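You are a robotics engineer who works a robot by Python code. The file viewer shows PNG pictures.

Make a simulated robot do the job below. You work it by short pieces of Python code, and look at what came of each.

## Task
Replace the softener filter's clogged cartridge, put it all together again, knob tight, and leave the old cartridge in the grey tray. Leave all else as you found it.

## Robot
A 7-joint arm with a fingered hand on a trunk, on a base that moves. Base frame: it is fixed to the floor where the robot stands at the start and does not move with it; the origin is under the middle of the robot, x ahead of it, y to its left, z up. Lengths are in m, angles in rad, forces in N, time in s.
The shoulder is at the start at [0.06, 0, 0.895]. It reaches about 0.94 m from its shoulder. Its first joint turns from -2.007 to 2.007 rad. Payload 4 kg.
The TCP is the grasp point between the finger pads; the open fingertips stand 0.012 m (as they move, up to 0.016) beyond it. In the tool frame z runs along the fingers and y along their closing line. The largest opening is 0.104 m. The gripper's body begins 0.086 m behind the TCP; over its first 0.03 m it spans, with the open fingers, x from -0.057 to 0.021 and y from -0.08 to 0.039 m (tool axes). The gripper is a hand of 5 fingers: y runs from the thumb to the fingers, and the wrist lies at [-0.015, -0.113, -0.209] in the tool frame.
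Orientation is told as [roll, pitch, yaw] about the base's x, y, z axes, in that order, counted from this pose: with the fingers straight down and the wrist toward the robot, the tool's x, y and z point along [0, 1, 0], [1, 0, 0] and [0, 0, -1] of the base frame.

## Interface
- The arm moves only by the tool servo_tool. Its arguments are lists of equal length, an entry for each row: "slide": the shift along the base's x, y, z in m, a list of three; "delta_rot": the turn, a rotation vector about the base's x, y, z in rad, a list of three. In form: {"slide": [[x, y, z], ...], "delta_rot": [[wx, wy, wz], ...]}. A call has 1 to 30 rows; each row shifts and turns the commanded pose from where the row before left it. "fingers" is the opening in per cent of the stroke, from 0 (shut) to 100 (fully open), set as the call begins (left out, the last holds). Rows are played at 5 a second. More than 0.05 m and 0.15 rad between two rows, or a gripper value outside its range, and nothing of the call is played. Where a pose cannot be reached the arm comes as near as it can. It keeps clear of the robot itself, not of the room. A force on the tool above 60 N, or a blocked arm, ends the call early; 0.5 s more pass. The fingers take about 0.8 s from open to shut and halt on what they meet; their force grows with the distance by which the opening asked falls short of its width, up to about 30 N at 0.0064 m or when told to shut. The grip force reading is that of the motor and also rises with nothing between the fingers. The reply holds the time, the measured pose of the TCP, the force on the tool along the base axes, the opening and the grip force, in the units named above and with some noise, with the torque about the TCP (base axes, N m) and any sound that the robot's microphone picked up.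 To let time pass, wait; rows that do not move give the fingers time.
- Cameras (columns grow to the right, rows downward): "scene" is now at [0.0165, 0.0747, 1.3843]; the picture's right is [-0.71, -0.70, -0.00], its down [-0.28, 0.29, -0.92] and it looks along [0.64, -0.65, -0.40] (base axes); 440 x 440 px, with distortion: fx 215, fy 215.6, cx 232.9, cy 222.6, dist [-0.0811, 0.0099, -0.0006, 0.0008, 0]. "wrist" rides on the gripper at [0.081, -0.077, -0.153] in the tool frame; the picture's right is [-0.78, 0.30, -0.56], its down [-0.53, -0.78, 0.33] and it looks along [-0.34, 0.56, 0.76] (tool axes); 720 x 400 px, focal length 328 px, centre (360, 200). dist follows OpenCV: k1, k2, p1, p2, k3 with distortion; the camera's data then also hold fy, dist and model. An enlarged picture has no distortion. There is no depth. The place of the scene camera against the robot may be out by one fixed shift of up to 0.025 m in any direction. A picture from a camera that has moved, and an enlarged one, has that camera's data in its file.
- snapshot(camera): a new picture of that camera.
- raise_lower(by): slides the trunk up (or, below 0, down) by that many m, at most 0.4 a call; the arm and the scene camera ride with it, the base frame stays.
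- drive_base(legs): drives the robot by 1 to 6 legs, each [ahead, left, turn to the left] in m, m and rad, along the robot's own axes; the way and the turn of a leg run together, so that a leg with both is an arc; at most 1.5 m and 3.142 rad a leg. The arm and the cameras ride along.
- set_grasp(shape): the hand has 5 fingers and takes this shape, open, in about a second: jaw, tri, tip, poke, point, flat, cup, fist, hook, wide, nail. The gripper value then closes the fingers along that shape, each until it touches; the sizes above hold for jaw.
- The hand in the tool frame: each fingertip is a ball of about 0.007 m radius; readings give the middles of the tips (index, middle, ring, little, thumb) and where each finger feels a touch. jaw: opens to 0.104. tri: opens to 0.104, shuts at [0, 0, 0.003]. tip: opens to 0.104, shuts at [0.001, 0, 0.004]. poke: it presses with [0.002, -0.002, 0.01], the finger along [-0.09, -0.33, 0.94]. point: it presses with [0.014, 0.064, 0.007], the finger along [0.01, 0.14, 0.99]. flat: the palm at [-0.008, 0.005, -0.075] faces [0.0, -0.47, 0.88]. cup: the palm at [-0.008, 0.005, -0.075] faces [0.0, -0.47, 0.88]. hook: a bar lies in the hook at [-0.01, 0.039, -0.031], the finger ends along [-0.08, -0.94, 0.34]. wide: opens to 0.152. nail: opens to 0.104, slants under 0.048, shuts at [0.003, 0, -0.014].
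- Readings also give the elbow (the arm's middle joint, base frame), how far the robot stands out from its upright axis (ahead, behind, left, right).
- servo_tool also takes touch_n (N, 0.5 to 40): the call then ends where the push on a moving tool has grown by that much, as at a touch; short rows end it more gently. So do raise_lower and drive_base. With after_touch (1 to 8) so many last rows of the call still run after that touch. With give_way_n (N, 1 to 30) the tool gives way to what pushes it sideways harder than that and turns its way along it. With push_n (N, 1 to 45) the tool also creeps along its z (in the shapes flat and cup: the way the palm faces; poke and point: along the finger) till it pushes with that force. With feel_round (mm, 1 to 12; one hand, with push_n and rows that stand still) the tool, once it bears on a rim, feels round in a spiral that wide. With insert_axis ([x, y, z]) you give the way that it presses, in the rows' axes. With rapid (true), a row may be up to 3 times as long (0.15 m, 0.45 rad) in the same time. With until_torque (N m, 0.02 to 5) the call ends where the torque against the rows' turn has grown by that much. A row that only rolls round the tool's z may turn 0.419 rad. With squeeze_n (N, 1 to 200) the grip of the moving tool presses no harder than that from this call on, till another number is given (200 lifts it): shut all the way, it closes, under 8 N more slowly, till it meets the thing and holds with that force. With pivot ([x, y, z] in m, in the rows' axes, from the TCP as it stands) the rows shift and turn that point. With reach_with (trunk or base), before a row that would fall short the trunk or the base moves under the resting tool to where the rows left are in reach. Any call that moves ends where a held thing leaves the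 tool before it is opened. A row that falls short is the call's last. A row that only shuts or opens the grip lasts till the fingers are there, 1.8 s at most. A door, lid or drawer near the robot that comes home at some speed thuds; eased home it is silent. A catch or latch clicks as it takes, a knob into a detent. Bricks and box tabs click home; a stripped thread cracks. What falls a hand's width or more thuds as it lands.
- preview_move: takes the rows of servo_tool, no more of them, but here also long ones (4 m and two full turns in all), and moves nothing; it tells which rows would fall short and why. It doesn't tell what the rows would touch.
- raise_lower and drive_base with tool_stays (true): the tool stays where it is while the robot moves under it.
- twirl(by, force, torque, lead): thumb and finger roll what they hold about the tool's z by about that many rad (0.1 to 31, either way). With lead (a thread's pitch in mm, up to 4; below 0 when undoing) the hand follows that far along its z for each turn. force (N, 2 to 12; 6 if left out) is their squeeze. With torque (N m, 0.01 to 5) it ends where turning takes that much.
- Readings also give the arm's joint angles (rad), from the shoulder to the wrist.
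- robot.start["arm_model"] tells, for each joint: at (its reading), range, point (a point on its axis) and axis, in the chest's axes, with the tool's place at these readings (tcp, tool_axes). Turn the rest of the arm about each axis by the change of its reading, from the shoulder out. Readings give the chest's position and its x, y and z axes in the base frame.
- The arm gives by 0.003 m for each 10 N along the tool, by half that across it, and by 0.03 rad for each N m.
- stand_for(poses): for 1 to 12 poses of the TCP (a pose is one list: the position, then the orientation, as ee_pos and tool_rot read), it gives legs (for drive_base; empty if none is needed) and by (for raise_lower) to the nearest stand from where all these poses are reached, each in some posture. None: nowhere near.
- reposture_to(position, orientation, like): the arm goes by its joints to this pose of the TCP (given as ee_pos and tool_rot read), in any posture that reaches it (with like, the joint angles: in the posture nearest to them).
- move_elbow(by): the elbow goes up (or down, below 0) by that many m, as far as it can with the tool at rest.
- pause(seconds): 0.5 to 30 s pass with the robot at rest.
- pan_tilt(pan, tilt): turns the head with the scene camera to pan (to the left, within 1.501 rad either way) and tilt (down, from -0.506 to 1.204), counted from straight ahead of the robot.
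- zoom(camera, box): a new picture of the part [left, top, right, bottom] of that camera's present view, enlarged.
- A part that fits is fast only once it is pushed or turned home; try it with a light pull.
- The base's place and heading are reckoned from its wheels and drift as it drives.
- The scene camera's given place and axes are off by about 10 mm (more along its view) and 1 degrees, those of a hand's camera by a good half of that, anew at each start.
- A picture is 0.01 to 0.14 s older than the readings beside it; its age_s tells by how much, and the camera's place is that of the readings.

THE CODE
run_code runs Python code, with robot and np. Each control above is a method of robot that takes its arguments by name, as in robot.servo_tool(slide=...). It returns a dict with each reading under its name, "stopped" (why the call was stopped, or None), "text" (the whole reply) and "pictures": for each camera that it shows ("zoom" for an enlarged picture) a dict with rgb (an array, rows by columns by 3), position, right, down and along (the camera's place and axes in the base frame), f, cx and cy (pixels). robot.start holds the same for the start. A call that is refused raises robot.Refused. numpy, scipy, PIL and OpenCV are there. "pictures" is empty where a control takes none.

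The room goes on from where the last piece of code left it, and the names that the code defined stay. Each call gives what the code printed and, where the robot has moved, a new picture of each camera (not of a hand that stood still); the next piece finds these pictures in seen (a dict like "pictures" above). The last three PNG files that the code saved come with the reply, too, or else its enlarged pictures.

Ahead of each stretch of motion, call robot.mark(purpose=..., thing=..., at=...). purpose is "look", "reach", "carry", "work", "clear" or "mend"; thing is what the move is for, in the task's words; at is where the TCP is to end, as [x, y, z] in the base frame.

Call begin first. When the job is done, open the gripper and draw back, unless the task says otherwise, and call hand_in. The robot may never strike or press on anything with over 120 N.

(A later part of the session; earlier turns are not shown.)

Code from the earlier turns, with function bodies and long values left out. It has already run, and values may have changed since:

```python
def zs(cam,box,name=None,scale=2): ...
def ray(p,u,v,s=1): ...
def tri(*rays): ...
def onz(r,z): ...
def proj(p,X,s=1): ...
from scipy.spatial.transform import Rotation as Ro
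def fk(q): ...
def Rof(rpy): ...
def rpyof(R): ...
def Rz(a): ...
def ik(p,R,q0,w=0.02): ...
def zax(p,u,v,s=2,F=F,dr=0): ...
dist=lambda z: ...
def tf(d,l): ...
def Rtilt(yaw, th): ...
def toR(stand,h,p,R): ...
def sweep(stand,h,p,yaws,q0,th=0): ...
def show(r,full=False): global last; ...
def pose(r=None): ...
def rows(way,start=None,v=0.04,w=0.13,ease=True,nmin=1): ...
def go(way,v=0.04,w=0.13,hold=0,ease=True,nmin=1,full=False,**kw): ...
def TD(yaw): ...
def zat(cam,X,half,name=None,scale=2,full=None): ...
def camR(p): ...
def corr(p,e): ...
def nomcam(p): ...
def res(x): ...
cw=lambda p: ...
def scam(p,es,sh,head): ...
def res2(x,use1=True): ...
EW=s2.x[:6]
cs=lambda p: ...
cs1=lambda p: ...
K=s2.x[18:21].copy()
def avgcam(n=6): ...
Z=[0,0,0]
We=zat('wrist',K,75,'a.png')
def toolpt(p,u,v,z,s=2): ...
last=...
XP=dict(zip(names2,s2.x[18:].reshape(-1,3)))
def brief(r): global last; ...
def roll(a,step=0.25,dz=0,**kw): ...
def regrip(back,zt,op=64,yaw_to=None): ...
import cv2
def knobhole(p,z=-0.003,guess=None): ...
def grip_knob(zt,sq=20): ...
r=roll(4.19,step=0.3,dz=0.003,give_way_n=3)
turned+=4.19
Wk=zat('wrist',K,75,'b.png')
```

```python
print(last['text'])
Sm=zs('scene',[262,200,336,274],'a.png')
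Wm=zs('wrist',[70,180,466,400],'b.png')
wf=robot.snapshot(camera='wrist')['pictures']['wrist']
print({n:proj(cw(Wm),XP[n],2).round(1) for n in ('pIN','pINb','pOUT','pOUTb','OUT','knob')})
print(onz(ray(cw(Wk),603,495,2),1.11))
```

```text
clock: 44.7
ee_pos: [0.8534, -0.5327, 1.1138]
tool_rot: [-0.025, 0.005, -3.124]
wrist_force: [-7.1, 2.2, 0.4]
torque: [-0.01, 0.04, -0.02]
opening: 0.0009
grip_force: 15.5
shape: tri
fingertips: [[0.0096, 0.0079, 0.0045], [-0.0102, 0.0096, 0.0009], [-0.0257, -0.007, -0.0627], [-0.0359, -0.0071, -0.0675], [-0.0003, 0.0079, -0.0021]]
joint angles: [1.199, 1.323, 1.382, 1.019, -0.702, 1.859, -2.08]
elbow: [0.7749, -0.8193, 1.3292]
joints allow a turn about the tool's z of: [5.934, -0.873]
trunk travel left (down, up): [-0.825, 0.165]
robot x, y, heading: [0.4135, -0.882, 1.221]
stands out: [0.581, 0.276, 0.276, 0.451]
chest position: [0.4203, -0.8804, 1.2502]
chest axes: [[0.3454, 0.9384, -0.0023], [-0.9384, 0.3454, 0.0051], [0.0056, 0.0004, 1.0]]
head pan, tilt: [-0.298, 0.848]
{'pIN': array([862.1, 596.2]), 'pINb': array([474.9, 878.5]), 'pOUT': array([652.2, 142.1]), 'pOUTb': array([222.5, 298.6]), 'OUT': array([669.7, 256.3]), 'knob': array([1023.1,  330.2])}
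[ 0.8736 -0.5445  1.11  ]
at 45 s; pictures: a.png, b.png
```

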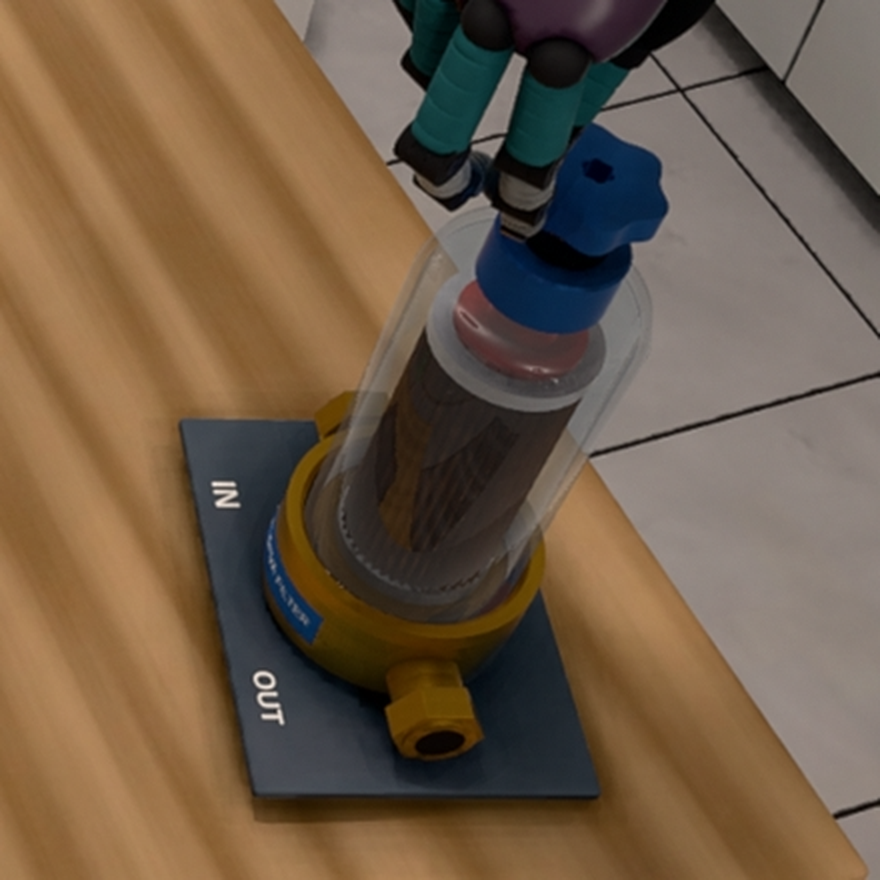

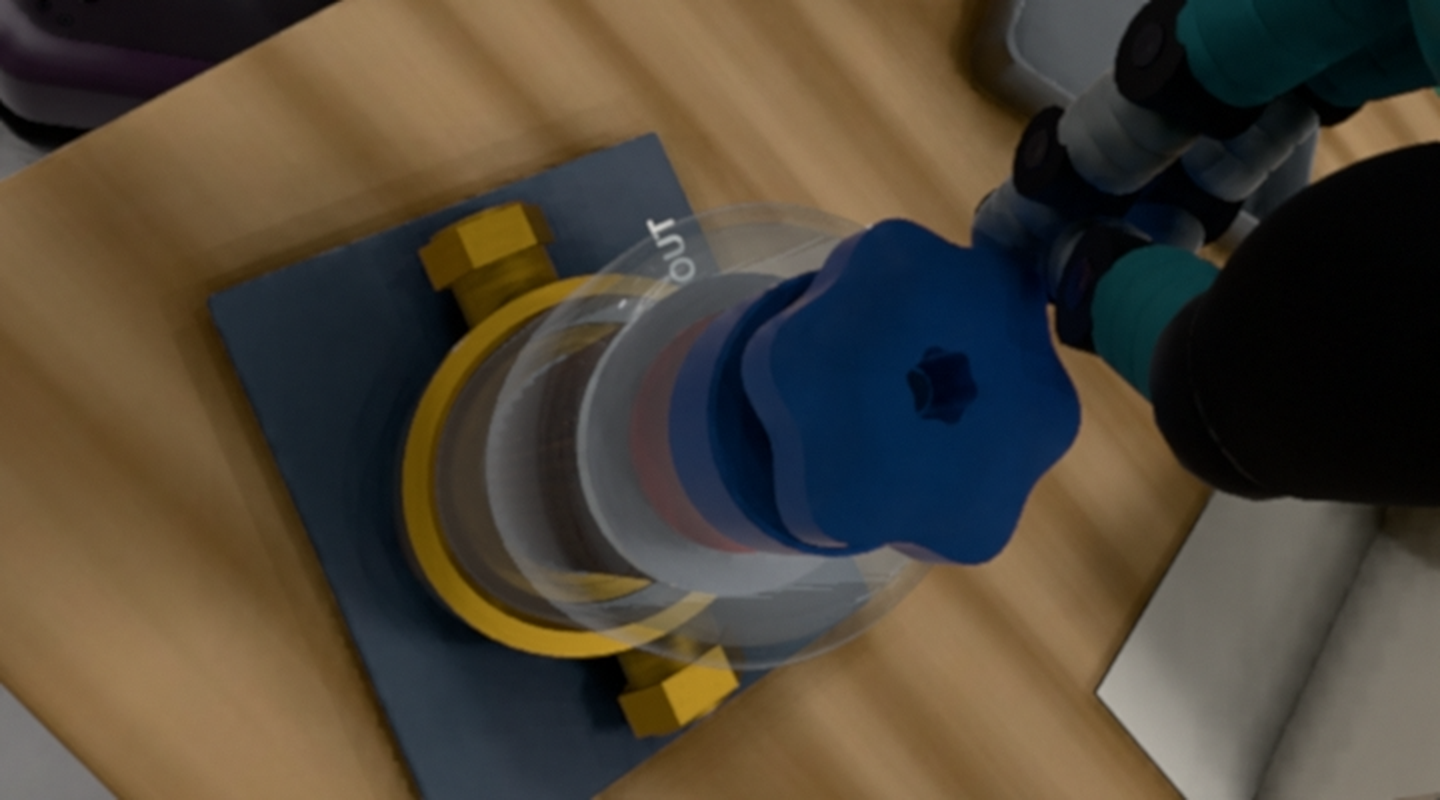

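```python
robot.mark(purpose='mend',thing='let the tipped filter settle back',at=[0.8534-0.018,-0.5327+0.013,1.108])
u=np.array([-0.81,0.585,0])
r=brief(robot.servo_tool(slide=[(u*0.002+[0,0,-0.0006]).tolist()]*6,delta_rot=[Z]*6))
r=brief(robot.servo_tool(slide=[(u*0.002+[0,0,-0.0005]).tolist()]*5+[Z,Z],delta_rot=[Z]*7))
print(r['fingertips'],r.get('touch'))
Sm=zs('scene',[262,200,336,274],'a.png')
Wm=zs('wrist',[70,180,466,400],'b.png')
```

```text
46.3 [0.8458, -0.5251, 1.1107] [-0.025, 0.005, -3.124] F [-7.5, 2.5, 1.5] None T [-0.03, -0.01, -0.03] op 0.0004 15.1 None {}
47.8 [0.8396, -0.52, 1.108] [-0.026, 0.007, -3.126] F [-2.5, 0.8, 3.6] [-2.56, 0.19, 3.74] T [-0.05, -0.02, 0.0] op 0.0003 15.5 None {}
[[0.0096, 0.0079, 0.0045], [-0.0089, 0.0101, 0.0012], [-0.0242, -0.003, -0.0646], [-0.0372, -0.0062, -0.0708], [0.0011, 0.0065, -0.0017]] None
at 48 s; pictures: scene, wrist, a.png, b.png
```

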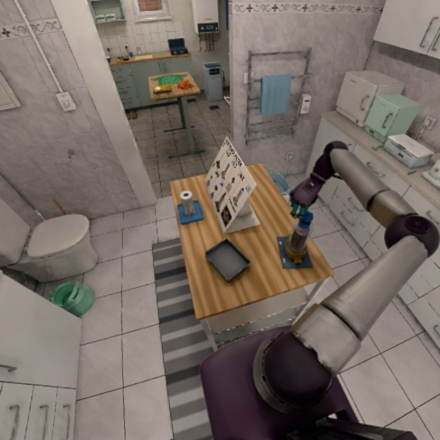

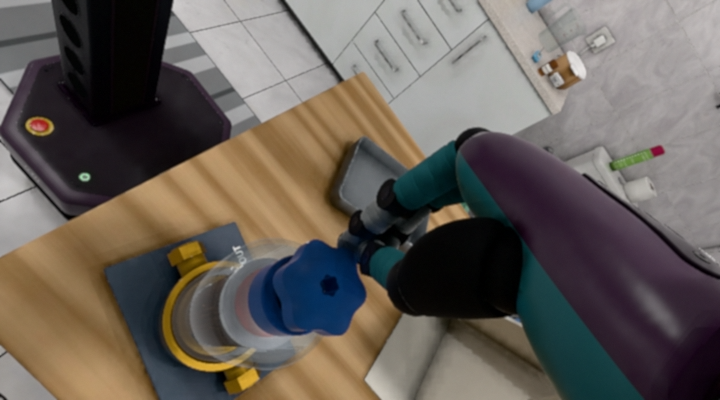

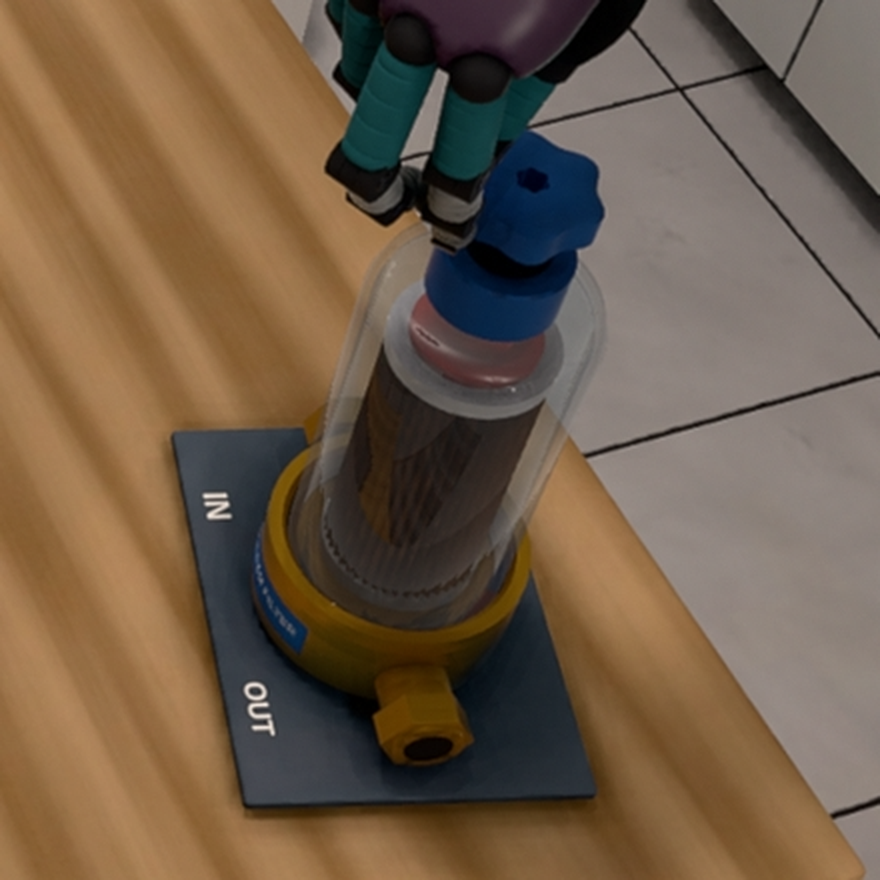

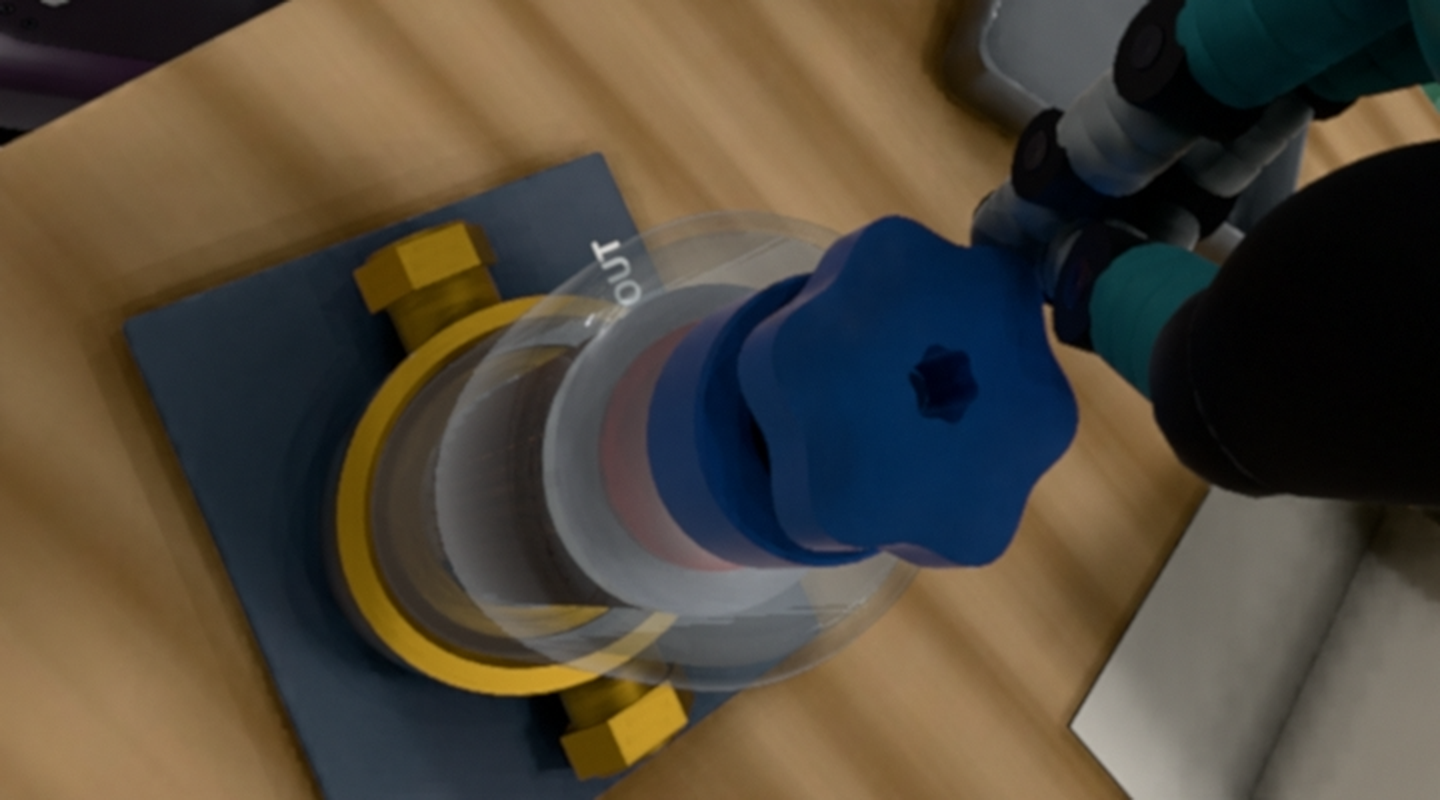

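```python
robot.mark(purpose='mend',thing='knob: grip it anew',at=[K[0],K[1],1.107])
P,R=pose()
go([(P+u*0.004+[0,0,0.004],None),(P+u*0.004+[0,0,0.03],None)],v=0.012)
go([([K[0],K[1],1.138],TD(2.0)),([K[0],K[1],1.138],TD(0.5)),([K[0],K[1],1.13],TD(-1.03))],w=0.145,fingers=64) if False else None
P,R=pose()
n=13;w=np.ones(n);w[[0,-1]]=0.5;w/=w.sum()
d=np.array([K[0],K[1],1.136])-P
fix=Ro.from_matrix(TD(rpyof(R)[2])@R.T).as_rotvec()
r=brief(robot.servo_tool(slide=[(d/2).tolist()]*2+[Z]*n,delta_rot=[(fix/2).tolist()]*2+[[0,0,-4.19*x] for x in w],fingers=64))
Wk=zat('wrist',K,75,'b.png')
```

```text
{'clock': 49.3, 'ee_pos': [0.8342, -0.5188, 1.1379], 'tool_rot': [-0.017, 0.003, -3.127], 'wrist_force': [0.3, -0.3, 1.3], 'torque': [0.02, 0.01, 0.04], 'opening': 0.0, 'grip_force': 15.1} STOP: None
    joints allow a turn about the tool's z of : [5.76, -0.873]
52.9 [0.8609, -0.5354, 1.1338] [0.003, 0.008, -1.032] F [-0.8, -0.6, 0.1] None T [-0.01, 0.0, -0.02] op 0.0707 0.0 None {}
at 53 s; pictures: scene, wrist, b.png
```

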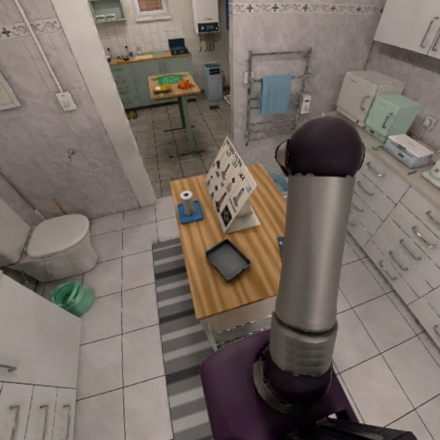

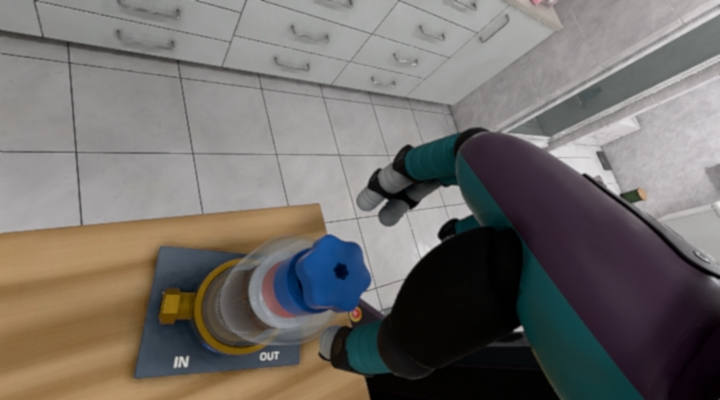

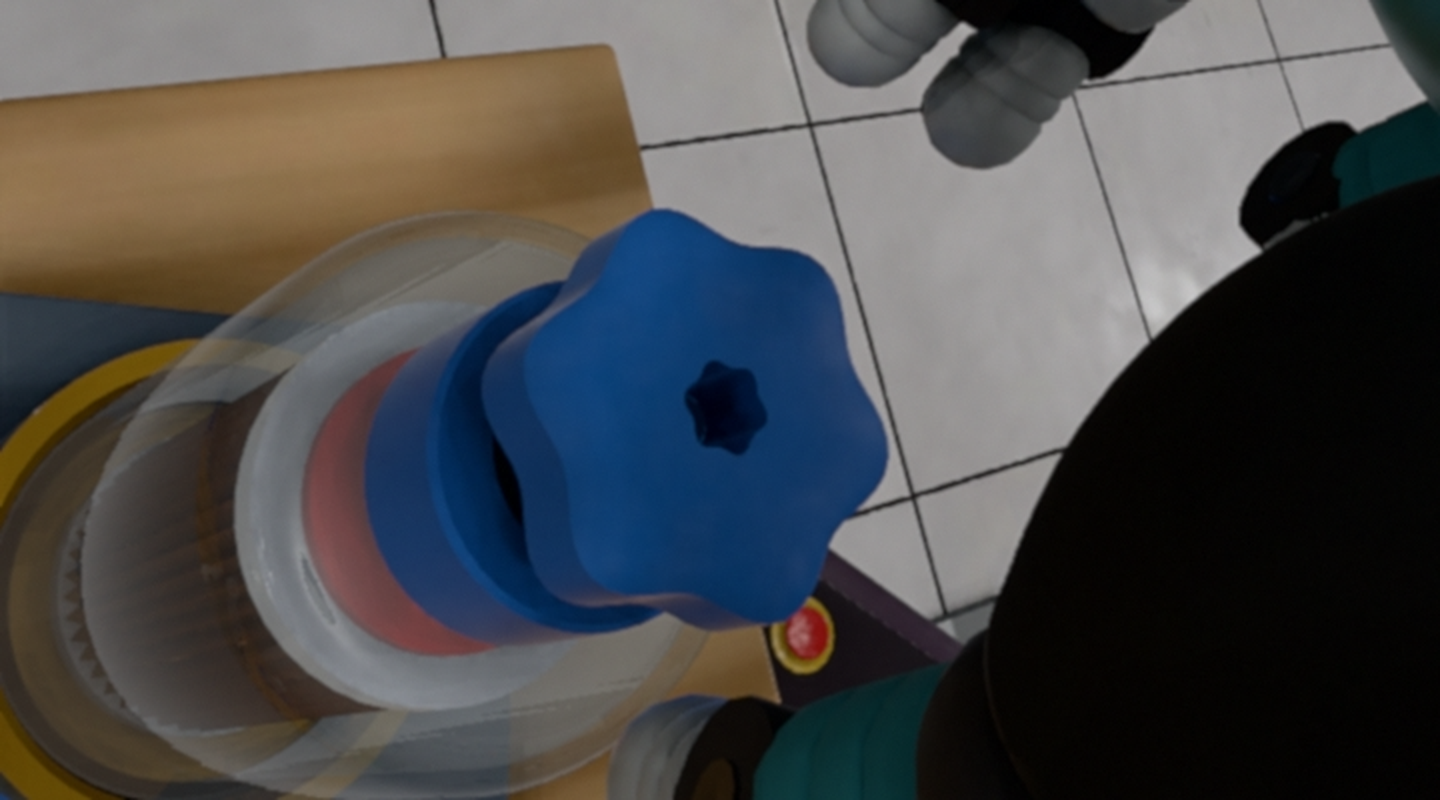

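```python
def axis_z(p,u,v,s=2,xy=None):
    xy=K[:2] if xy is None else xy
    o,d=ray(p,u,v,s);t=((xy-o[:2])@d[:2])/(d[:2]@d[:2]);x=o+t*d
    return x
print(axis_z(cw(Wk),726,407))
def close(sq,d=Z,rv=Z,tries=4,**kw):
    r=robot.servo_tool(slide=[list(d),Z,Z,Z,Z],delta_rot=[list(rv),Z,Z,Z,Z],fingers=0,squeeze_n=sq,**kw)
    while r['grip_force']<0.85*sq and tries>0:
        r=robot.servo_tool(slide=[Z,Z],delta_rot=[Z,Z]);tries-=1
    brief(r);print('   touch',r.get('touch'),'tips',[r['fingertips'][i] for i in (0,1,4)])
    return r
def corr_to(p,R=None):
    P,Rn=pose();R=TD(rpyof(Rn)[2]) if R is None else R
    return (np.array(p)-P),Ro.from_matrix(R@Rn.T).as_rotvec()
robot.mark(purpose='work',thing='knob: unscrew',at=[K[0],K[1],1.107])
go([([K[0],K[1],1.1068],TD(-1.3))],v=0.012,hold=1)
d,rv=corr_to([K[0],K[1],1.1068]);print(d,rv)
close(20,d,rv)
Wk=zat('wrist',K,75,'b.png')
```

```text
[ 0.8597 -0.5347  1.1106]
{'clock': 54.4, 'ee_pos': [0.8577, -0.5343, 1.108], 'tool_rot': [-0.003, -0.003, -1.301], 'wrist_force': [0.1, -0.3, -0.4], 'torque': [0.04, -0.01, -0.01], 'opening': 0.0707, 'grip_force': 0.0} STOP: None
    joints allow a turn about the tool's z of : [1.396, -5.236]
[ 0.0015 -0.0002 -0.0012] [ 0.0037 -0.0021  0.    ]
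57.1 [0.8592, -0.5341, 1.1059] [-0.003, -0.005, -1.301] F [0.8, -1.4, -0.5] [0.57, -1.43, 0.03] T [-0.03, -0.01, -0.04] op 0.0361 19.8 None {}
   touch [[0.0069, 0.0215, 0.0041], [-0.0065, 0.0227, 0.0041], None, None, [-0.0006, -0.0223, 0.0031]] tips [[0.0087, 0.0262, 0.0044], [-0.0083, 0.0253, 0.0036], [0.0005, -0.0264, 0.0033]]
at 57 s; pictures: scene, wrist, b.png
```

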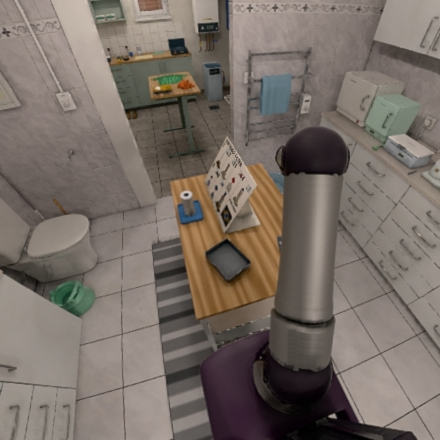

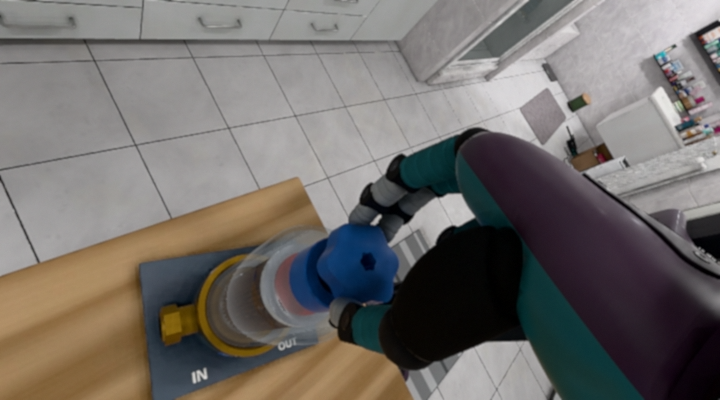

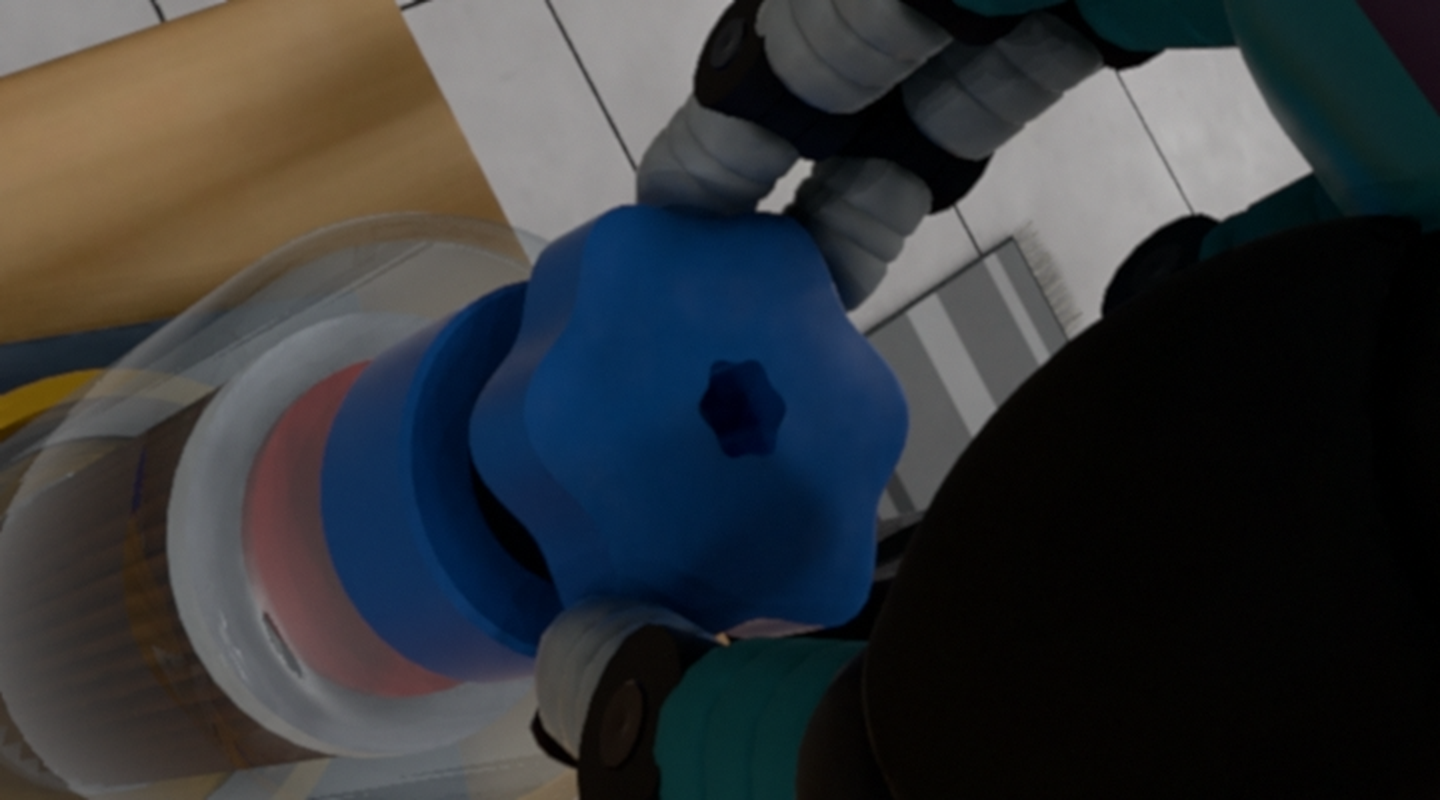

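```python
r=roll(2.1,step=0.25,give_way_n=2);turned=4.19+2.1
if np.hypot(*r['wrist_force'][:2])<5 and r['opening']>0.03:
    r=roll(2.1,step=0.25,give_way_n=2);turned+=2.1
print(r.get('touch'))
Wk=zat('wrist',K,75,'b.png')
```

```text
59.7 [0.8595, -0.5343, 1.1066] [0.0, -0.001, 0.802] F [-1.0, -1.2, 0.2] None T [0.01, 0.04, -0.06] op 0.035 20.2 None {}
62.3 [0.8602, -0.5368, 1.1072] [-0.013, -0.005, 2.893] F [1.3, -2.4, 1.4] None T [0.02, -0.04, -0.04] op 0.0343 20.0 None {}
[[0.0075, 0.0206, 0.0036], [-0.0067, 0.0208, 0.0039], None, None, [-0.0005, -0.0229, 0.0027]]
at 62 s; pictures: scene, wrist, b.png
```

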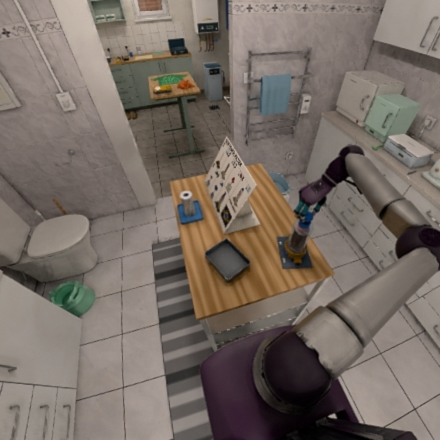

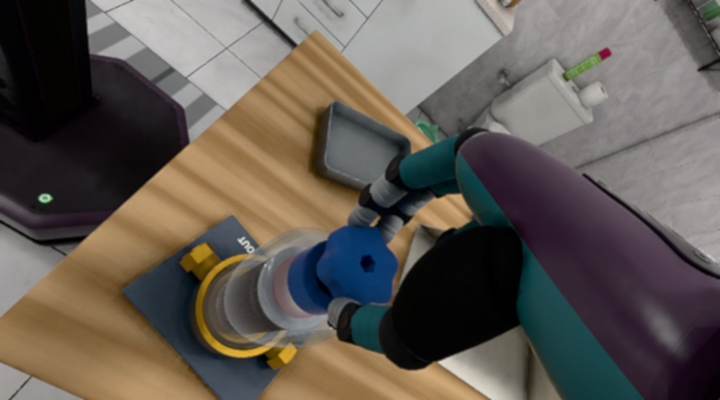

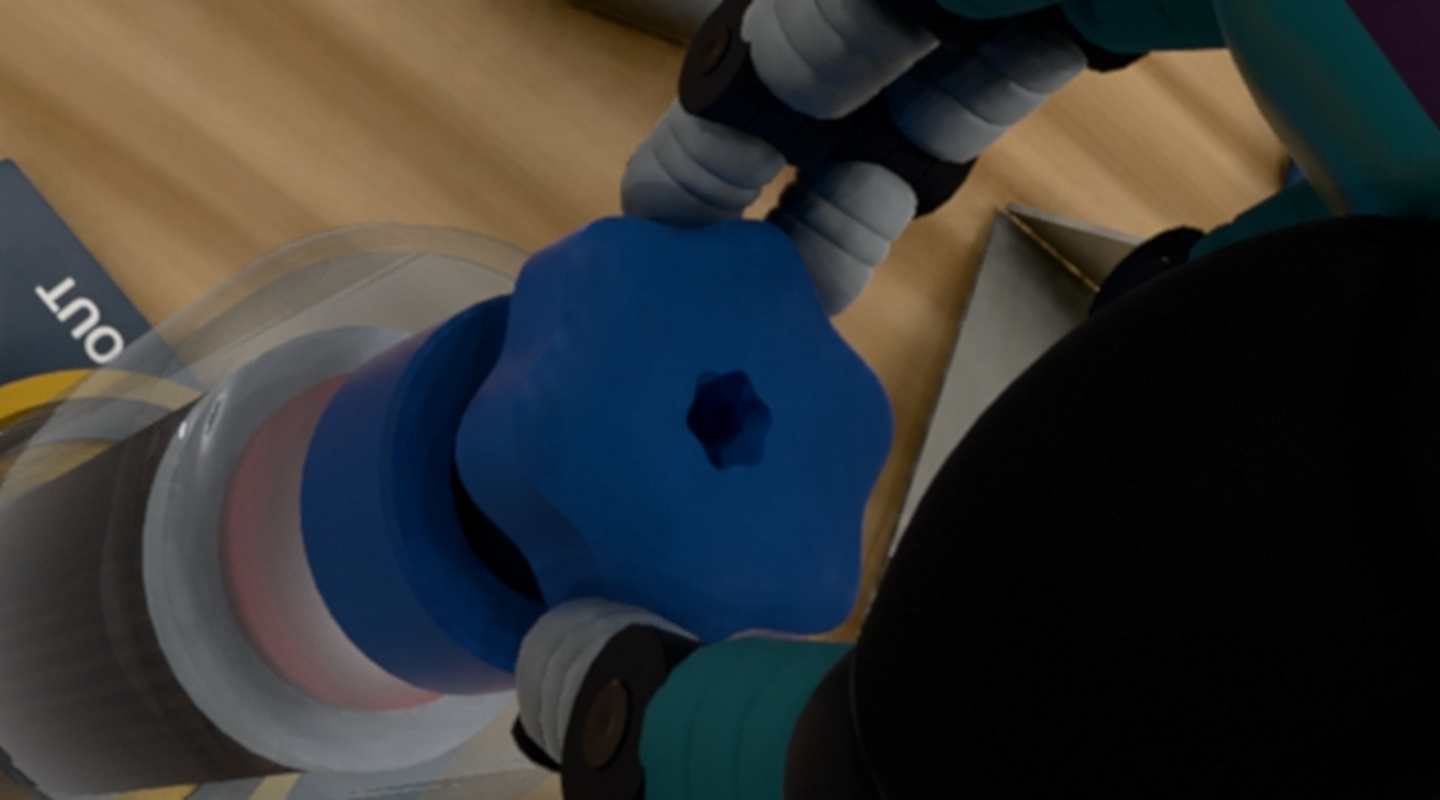

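```python
def pull():
    z0=last['ee_pos'][2]
    r=brief(robot.servo_tool(slide=[[0,0,0.0015]]*5,delta_rot=[Z]*5,touch_n=3.5))
    free=(r['stopped'] is None) and r['ee_pos'][2]-z0>0.004 and r['wrist_force'][2]>-2.2
    print('   rose',round(r['ee_pos'][2]-z0,4),'free',free)
    return free
def back_and_grip(a,zt,sq=20):
    r=robot.servo_tool(slide=[Z,Z],delta_rot=[Z,Z],fingers=64)
    while r['opening']<0.058: r=robot.servo_tool(slide=[Z],delta_rot=[Z])
    brief(r)
    d,rv=corr_to([K[0],K[1],zt])
    n=int(np.ceil(abs(a)/0.36))+1;w=np.ones(n);w[[0,-1]]=0.5;w/=w.sum()
    brief(robot.servo_tool(slide=[(d*x).tolist() for x in w],delta_rot=[(rv*(i==0)+[0,0,a*x]).tolist() for i,x in enumerate(w)]))
    d,rv=corr_to([K[0],K[1],zt])
    r=close(sq,d,rv)
    t=r.get('touch') or [None]*5
    return r['opening']>0.03 and all(t[i] is not None for i in (0,1,4)) and np.hypot(*r['wrist_force'][:2])<4.5
def stroke(a):
    r=roll(a/2,step=0.25,give_way_n=2)
    if np.hypot(*r['wrist_force'][:2])<5 and r['opening']>0.03 and not r['stopped']:
        r=roll(a/2,step=0.25,give_way_n=2);return r['opening']>0.03
    return False
free=pull()
if not free:
    if back_and_grip(-4.19,1.1075):
        ok=stroke(4.19);turned+=4.19
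        if ok: free=pull()
Wk=zat('wrist',K,75,'b.png')
```

```text
63.5 [0.8602, -0.5372, 1.1075] [-0.009, -0.003, 2.894] F [0.7, -2.5, -0.9] None T [0.0, 0.0, -0.03] op 0.0343 20.1 stopped in row 4: the force on the tool changed by as much as was asked; the commanded pose now lies on the row's line, as far along as the tool got {'stopped in row 4': "the force on the tool changed by as much as was asked; the commanded pose now lies on the row's line, as far along as the tool got"}
   rose 0.0003 free False
65.0 [0.8597, -0.5352, 1.1074] [-0.009, -0.003, 2.896] F [-0.2, -1.0, 0.4] [0.25, -0.89, -0.39] T [0.01, 0.01, 0.02] op 0.0685 0.1 None {}
68.4 [0.857, -0.5341, 1.1078] [0.0, 0.005, -1.29] F [0.5, 0.1, -0.3] None T [-0.03, 0.01, 0.0] op 0.0685 0.1 None {}
70.1 [0.8605, -0.5349, 1.1059] [0.001, -0.002, -1.292] F [0.9, -2.5, -0.7] [0.07, -0.65, 0.16] T [-0.01, 0.01, 0.01] op 0.0391 20.3 None {}
   touch [[0.007, 0.0213, 0.0041], [-0.008, 0.022, 0.0048], None, None, [-0.0006, -0.0217, 0.0025]] tips [[0.0089, 0.0261, 0.0045], [-0.0091, 0.0268, 0.0036], [-0.0003, -0.0267, 0.0024]]
72.8 [0.8589, -0.5345, 1.1077] [-0.001, 0.001, 0.811] F [-2.5, 0.5, -0.3] None T [0.0, 0.03, -0.05] op 0.0357 19.6 None {}
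75.4 [0.8584, -0.5364, 1.1083] [-0.011, 0.002, 2.895] F [-0.6, -2.5, 2.2] None T [0.01, 0.02, -0.04] op 0.0349 20.0 None {}
76.5 [0.8584, -0.5365, 1.1085] [-0.009, 0.003, 2.897] F [-0.6, -1.7, 0.0] None T [-0.01, 0.01, -0.03] op 0.0349 19.8 stopped in row 3: the force on the tool changed by as much as was asked; the commanded pose now lies on the row's line, as far along as the tool got {'stopped in row 3': "the force on the tool changed by as much as was asked; the commanded pose now lies on the row's line, as far along as the tool got"}
   rose 0.0002 free False
at 76 s; pictures: scene, wrist, b.png
```

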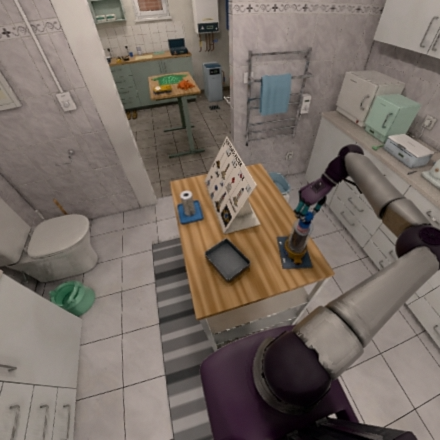

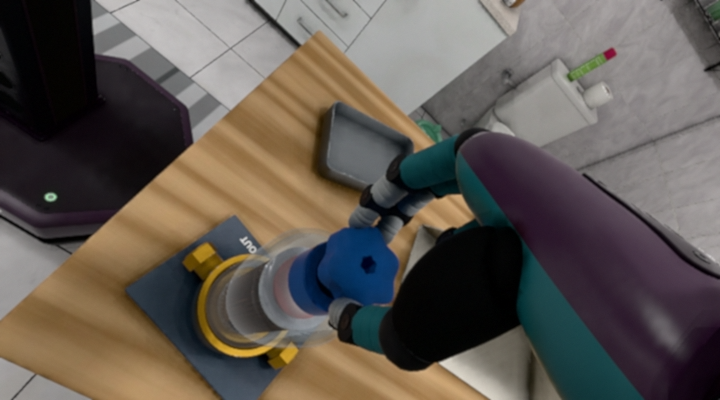

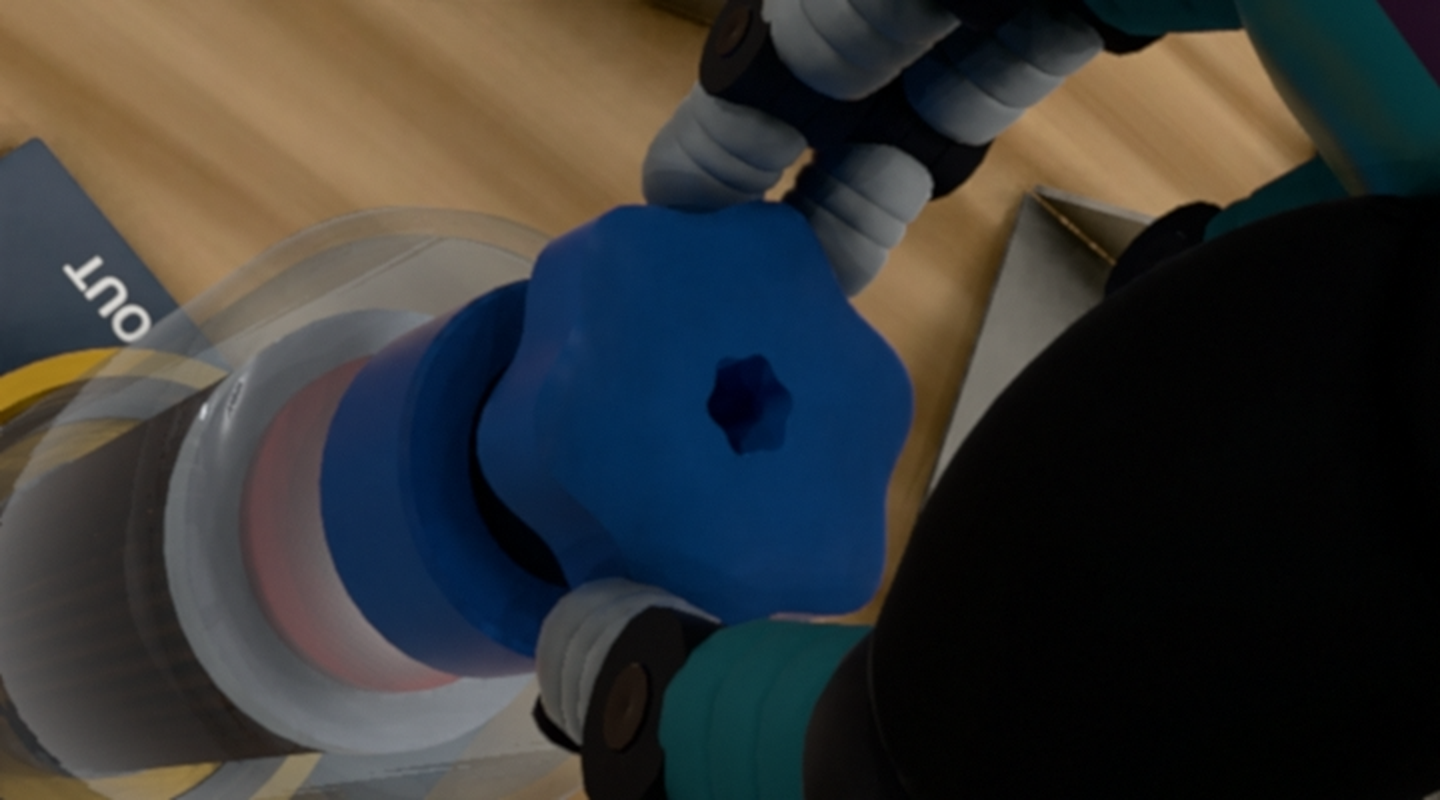

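```python
print(axis_z(cw(Wk),750,404))
def pull():
    z0=last['ee_pos'][2]
    r=robot.servo_tool(slide=[[0,0,0.0015]]*5,delta_rot=[Z]*5,touch_n=3.5+max(0,last['wrist_force'][2]))
    globals()['last']=r
    free=(r['stopped'] is None) and r['ee_pos'][2]-z0>0.003 and r['wrist_force'][2]>-2.5
    print('   pull',r['ee_pos'],r['wrist_force'],'rose',round(r['ee_pos'][2]-z0,4),'free',free)
    return free
zt=1.1092
for k in range(2):
    if not back_and_grip(-4.19,zt): break
    ok=stroke(4.19);turned+=4.19;zt+=0.001
    if not ok: break
    free=pull()
    if free: break
Wk=zat('wrist',K,75,'b.png')
Sm=zs('scene',[262,200,336,274],'a.png')
```

```text
[ 0.8589 -0.5347  1.1126]
78.3 [0.8568, -0.5358, 1.1077] [-0.005, 0.0, 2.897] F [0.4, 0.2, -0.4] [0.05, -0.64, -0.21] T [0.01, -0.02, -0.03] op 0.0678 0.0 None {}
81.7 [0.8595, -0.5347, 1.1095] [-0.003, -0.001, -1.297] F [0.2, 0.3, -0.4] None T [0.01, 0.01, -0.01] op 0.0678 0.2 None {}
83.4 [0.8605, -0.5346, 1.1064] [-0.002, 0.002, -1.293] F [2.0, -1.4, 0.8] [0.25, -0.72, -0.05] T [-0.03, 0.0, 0.05] op 0.0388 19.5 None {}
   touch [[0.0075, 0.0206, 0.004], [-0.0078, 0.0218, 0.004], None, None, [-0.0018, -0.0224, 0.0027]] tips [[0.009, 0.0254, 0.0039], [-0.009, 0.0259, 0.0036], [-0.0004, -0.027, 0.003]]
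86.0 [0.8586, -0.5348, 1.1086] [-0.006, 0.001, 0.805] F [-2.3, 0.9, -0.8] None T [-0.01, -0.02, 0.0] op 0.035 20.2 None {}
88.6 [0.8595, -0.5353, 1.1109] [-0.008, 0.005, 2.895] F [-0.5, -2.6, 2.0] None T [-0.01, 0.0, -0.03] op 0.035 20.0 None {}
   pull [0.8594, -0.5357, 1.1111] [-0.3, -4.4, -1.7] rose 0.0002 free False
91.5 [0.8595, -0.535, 1.1111] [-0.001, -0.001, 2.895] F [-0.6, -0.3, 0.0] [-0.39, -0.98, -0.34] T [0.03, 0.01, 0.02] op 0.0679 0.1 None {}
94.7 [0.8589, -0.5352, 1.109] [-0.005, 0.001, -1.295] F [0.1, -0.4, -0.4] None T [-0.03, -0.02, 0.0] op 0.0679 0.0 None {}
96.3 [0.8593, -0.5358, 1.1107] [-0.002, -0.001, -1.295] F [0.1, -1.7, -0.1] [0.14, -0.55, 0.16] T [-0.02, 0.02, 0.0] op 0.0399 19.9 None {}
   touch [[0.0065, 0.0213, 0.0042], [-0.0076, 0.0223, 0.0041], None, None, [-0.0023, -0.0224, 0.0032]] tips [[0.0093, 0.0275, 0.0041], [-0.0085, 0.0257, 0.0036], [0.0002, -0.0281, 0.0026]]
98.9 [0.8599, -0.5358, 1.1117] [-0.011, -0.002, 0.802] F [2.0, 1.5, 0.3] None T [0.03, -0.04, -0.08] op 0.0365 20.0 None {}
101.4 [0.8596, -0.5353, 1.112] [-0.012, 0.002, 2.899] F [0.1, 1.1, 2.5] None T [0.02, 0.02, -0.05] op 0.0359 20.4 None {}
   pull [0.8594, -0.536, 1.1123] [0.1, -0.3, -4.1] rose 0.0003 free False
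at 103 s; pictures: scene, wrist, b.png, a.png
```

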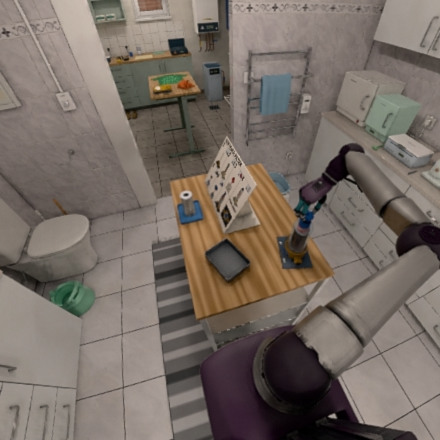

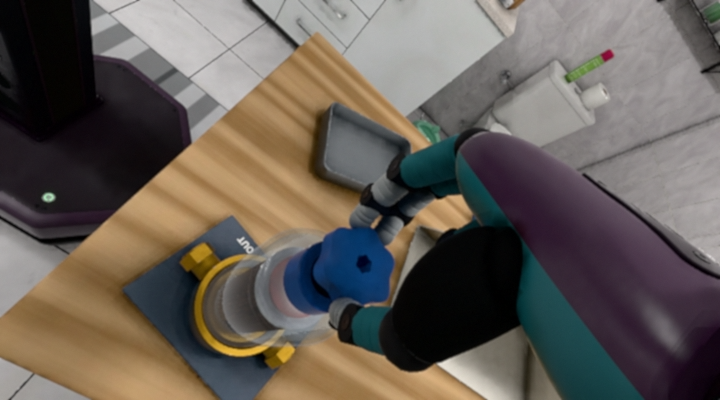

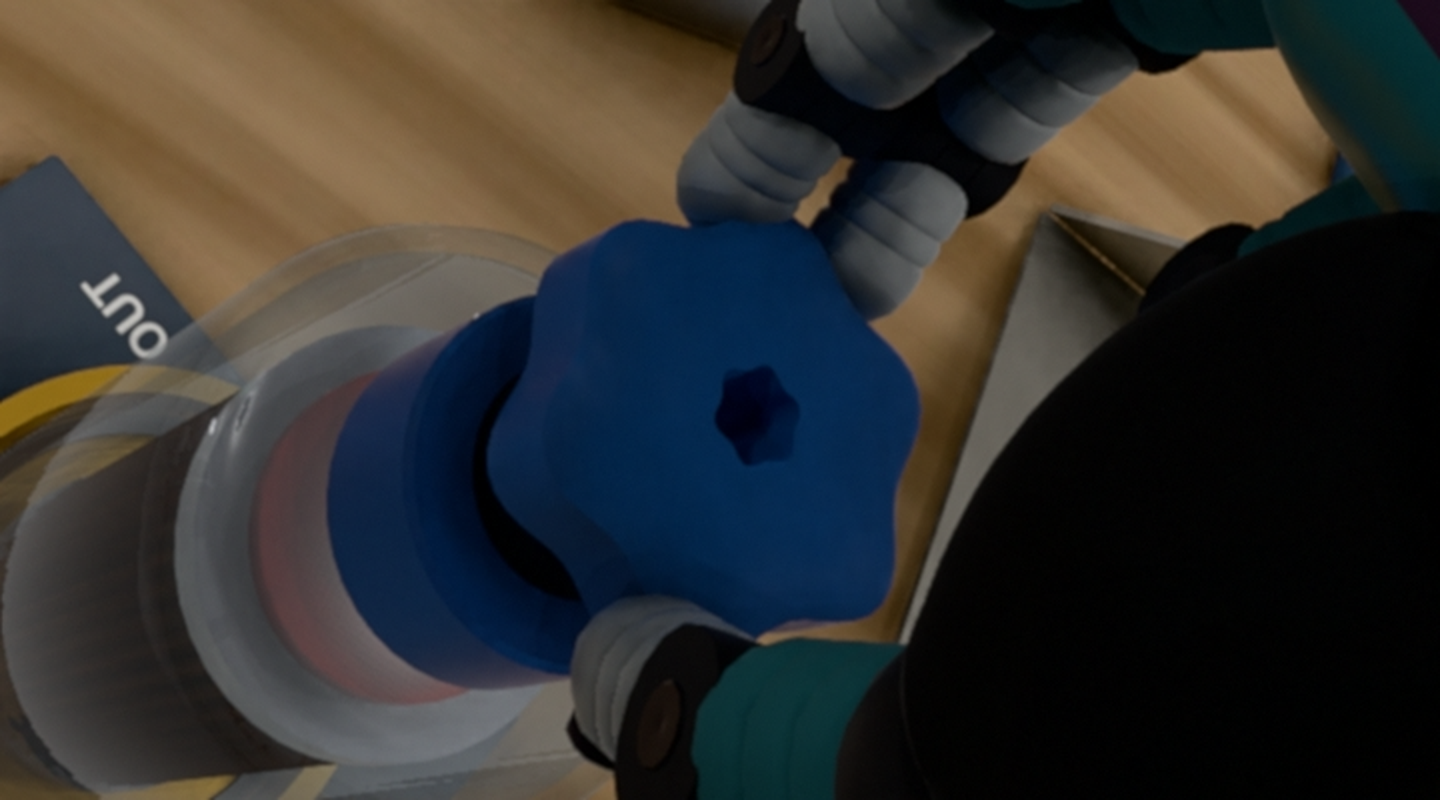

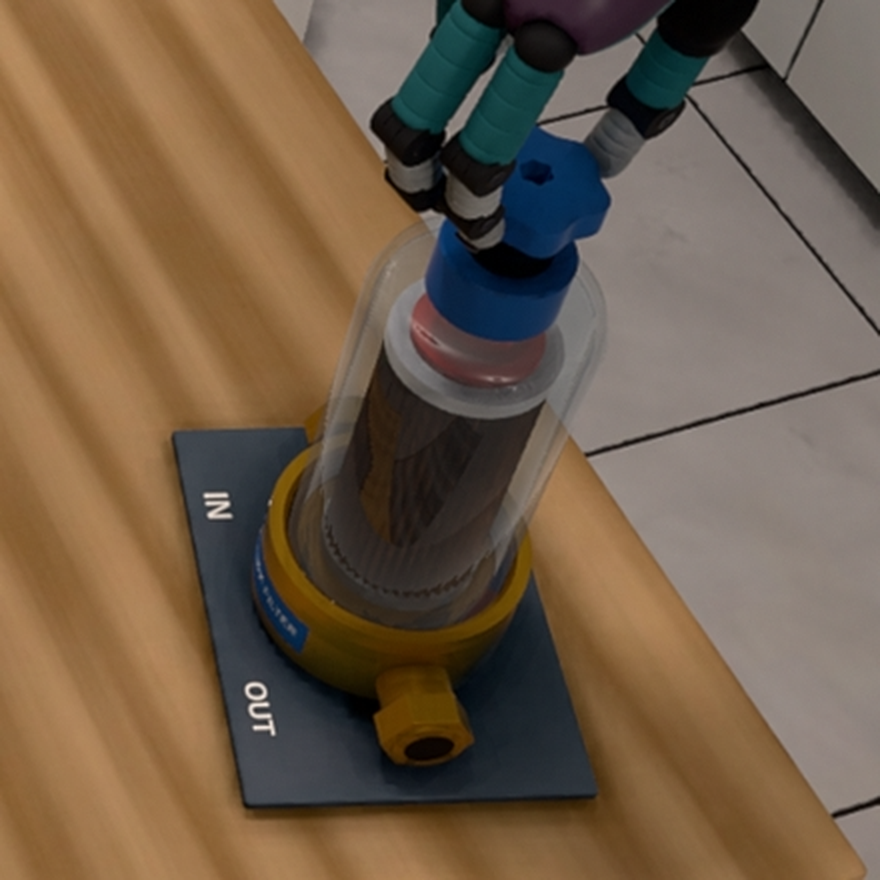

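```python
print(axis_z(cw(Wk),757,415))
print(robot.preview_move(slide=[Z]*16,delta_rot=[[0,0,-4.75/8]]*8+[[0,0,5.2/8]]*8)['text'])
zt=1.1115
for k,(bk,fw) in enumerate([(-4.7,5.0),(-5.0,5.0)]):
    if not back_and_grip(bk,zt): break
    ok=stroke(fw);turned+=fw;zt+=0.0011
    if not ok: break
    free=pull()
    if free: break
Wk=zat('wrist',K,75,'b.png')
Sm=zs('scene',[262,200,336,274],'a.png')
```

```text
[ 0.8602 -0.534   1.1136]
every row is in reach
fingertips at the last pose, as now bent (base frame): [[0.837, -0.55, 1.108], [0.833, -0.532, 1.108], [0.858, -0.511, 1.179], [0.857, -0.499, 1.183], [0.887, -0.53, 1.109]]
104.6 [0.8592, -0.5362, 1.1128] [-0.011, 0.0, 2.897] F [0.4, 0.0, 0.4] [-0.05, 0.25, -0.65] T [-0.02, -0.01, 0.01] op 0.0664 0.0 None {}
108.6 [0.8581, -0.5336, 1.1105] [-0.003, -0.002, -1.8] F [0.0, -0.2, 0.3] None T [0.0, 0.0, 0.05] op 0.0664 0.0 None {}
110.1 [0.8603, -0.5353, 1.1118] [-0.001, 0.006, -1.801] F [-0.5, -1.4, 0.2] [-0.03, -0.94, -0.05] T [-0.05, -0.01, -0.01] op 0.0368 17.7 None {}
   touch [[0.007, 0.0218, 0.0044], [-0.0082, 0.0206, 0.0038], None, None, [-0.0009, -0.0222, 0.0026]] tips [[0.009, 0.0247, 0.0048], [-0.0078, 0.026, 0.004], [-0.0005, -0.0279, 0.0027]]
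112.9 [0.8587, -0.5342, 1.1135] [-0.006, 0.001, 0.702] F [-1.7, 2.6, 0.5] None T [-0.02, 0.02, -0.03] op 0.0359 19.8 None {}
115.8 [0.8589, -0.5357, 1.1136] [-0.011, 0.011, -3.085] F [-0.2, -1.3, -0.6] None T [-0.03, 0.01, -0.04] op 0.0351 14.5 None {}
   pull [0.8578, -0.5351, 1.1203] [-0.2, 0.9, -0.3] rose 0.0067 free True
at 117 s; pictures: scene, wrist, b.png, a.png
```

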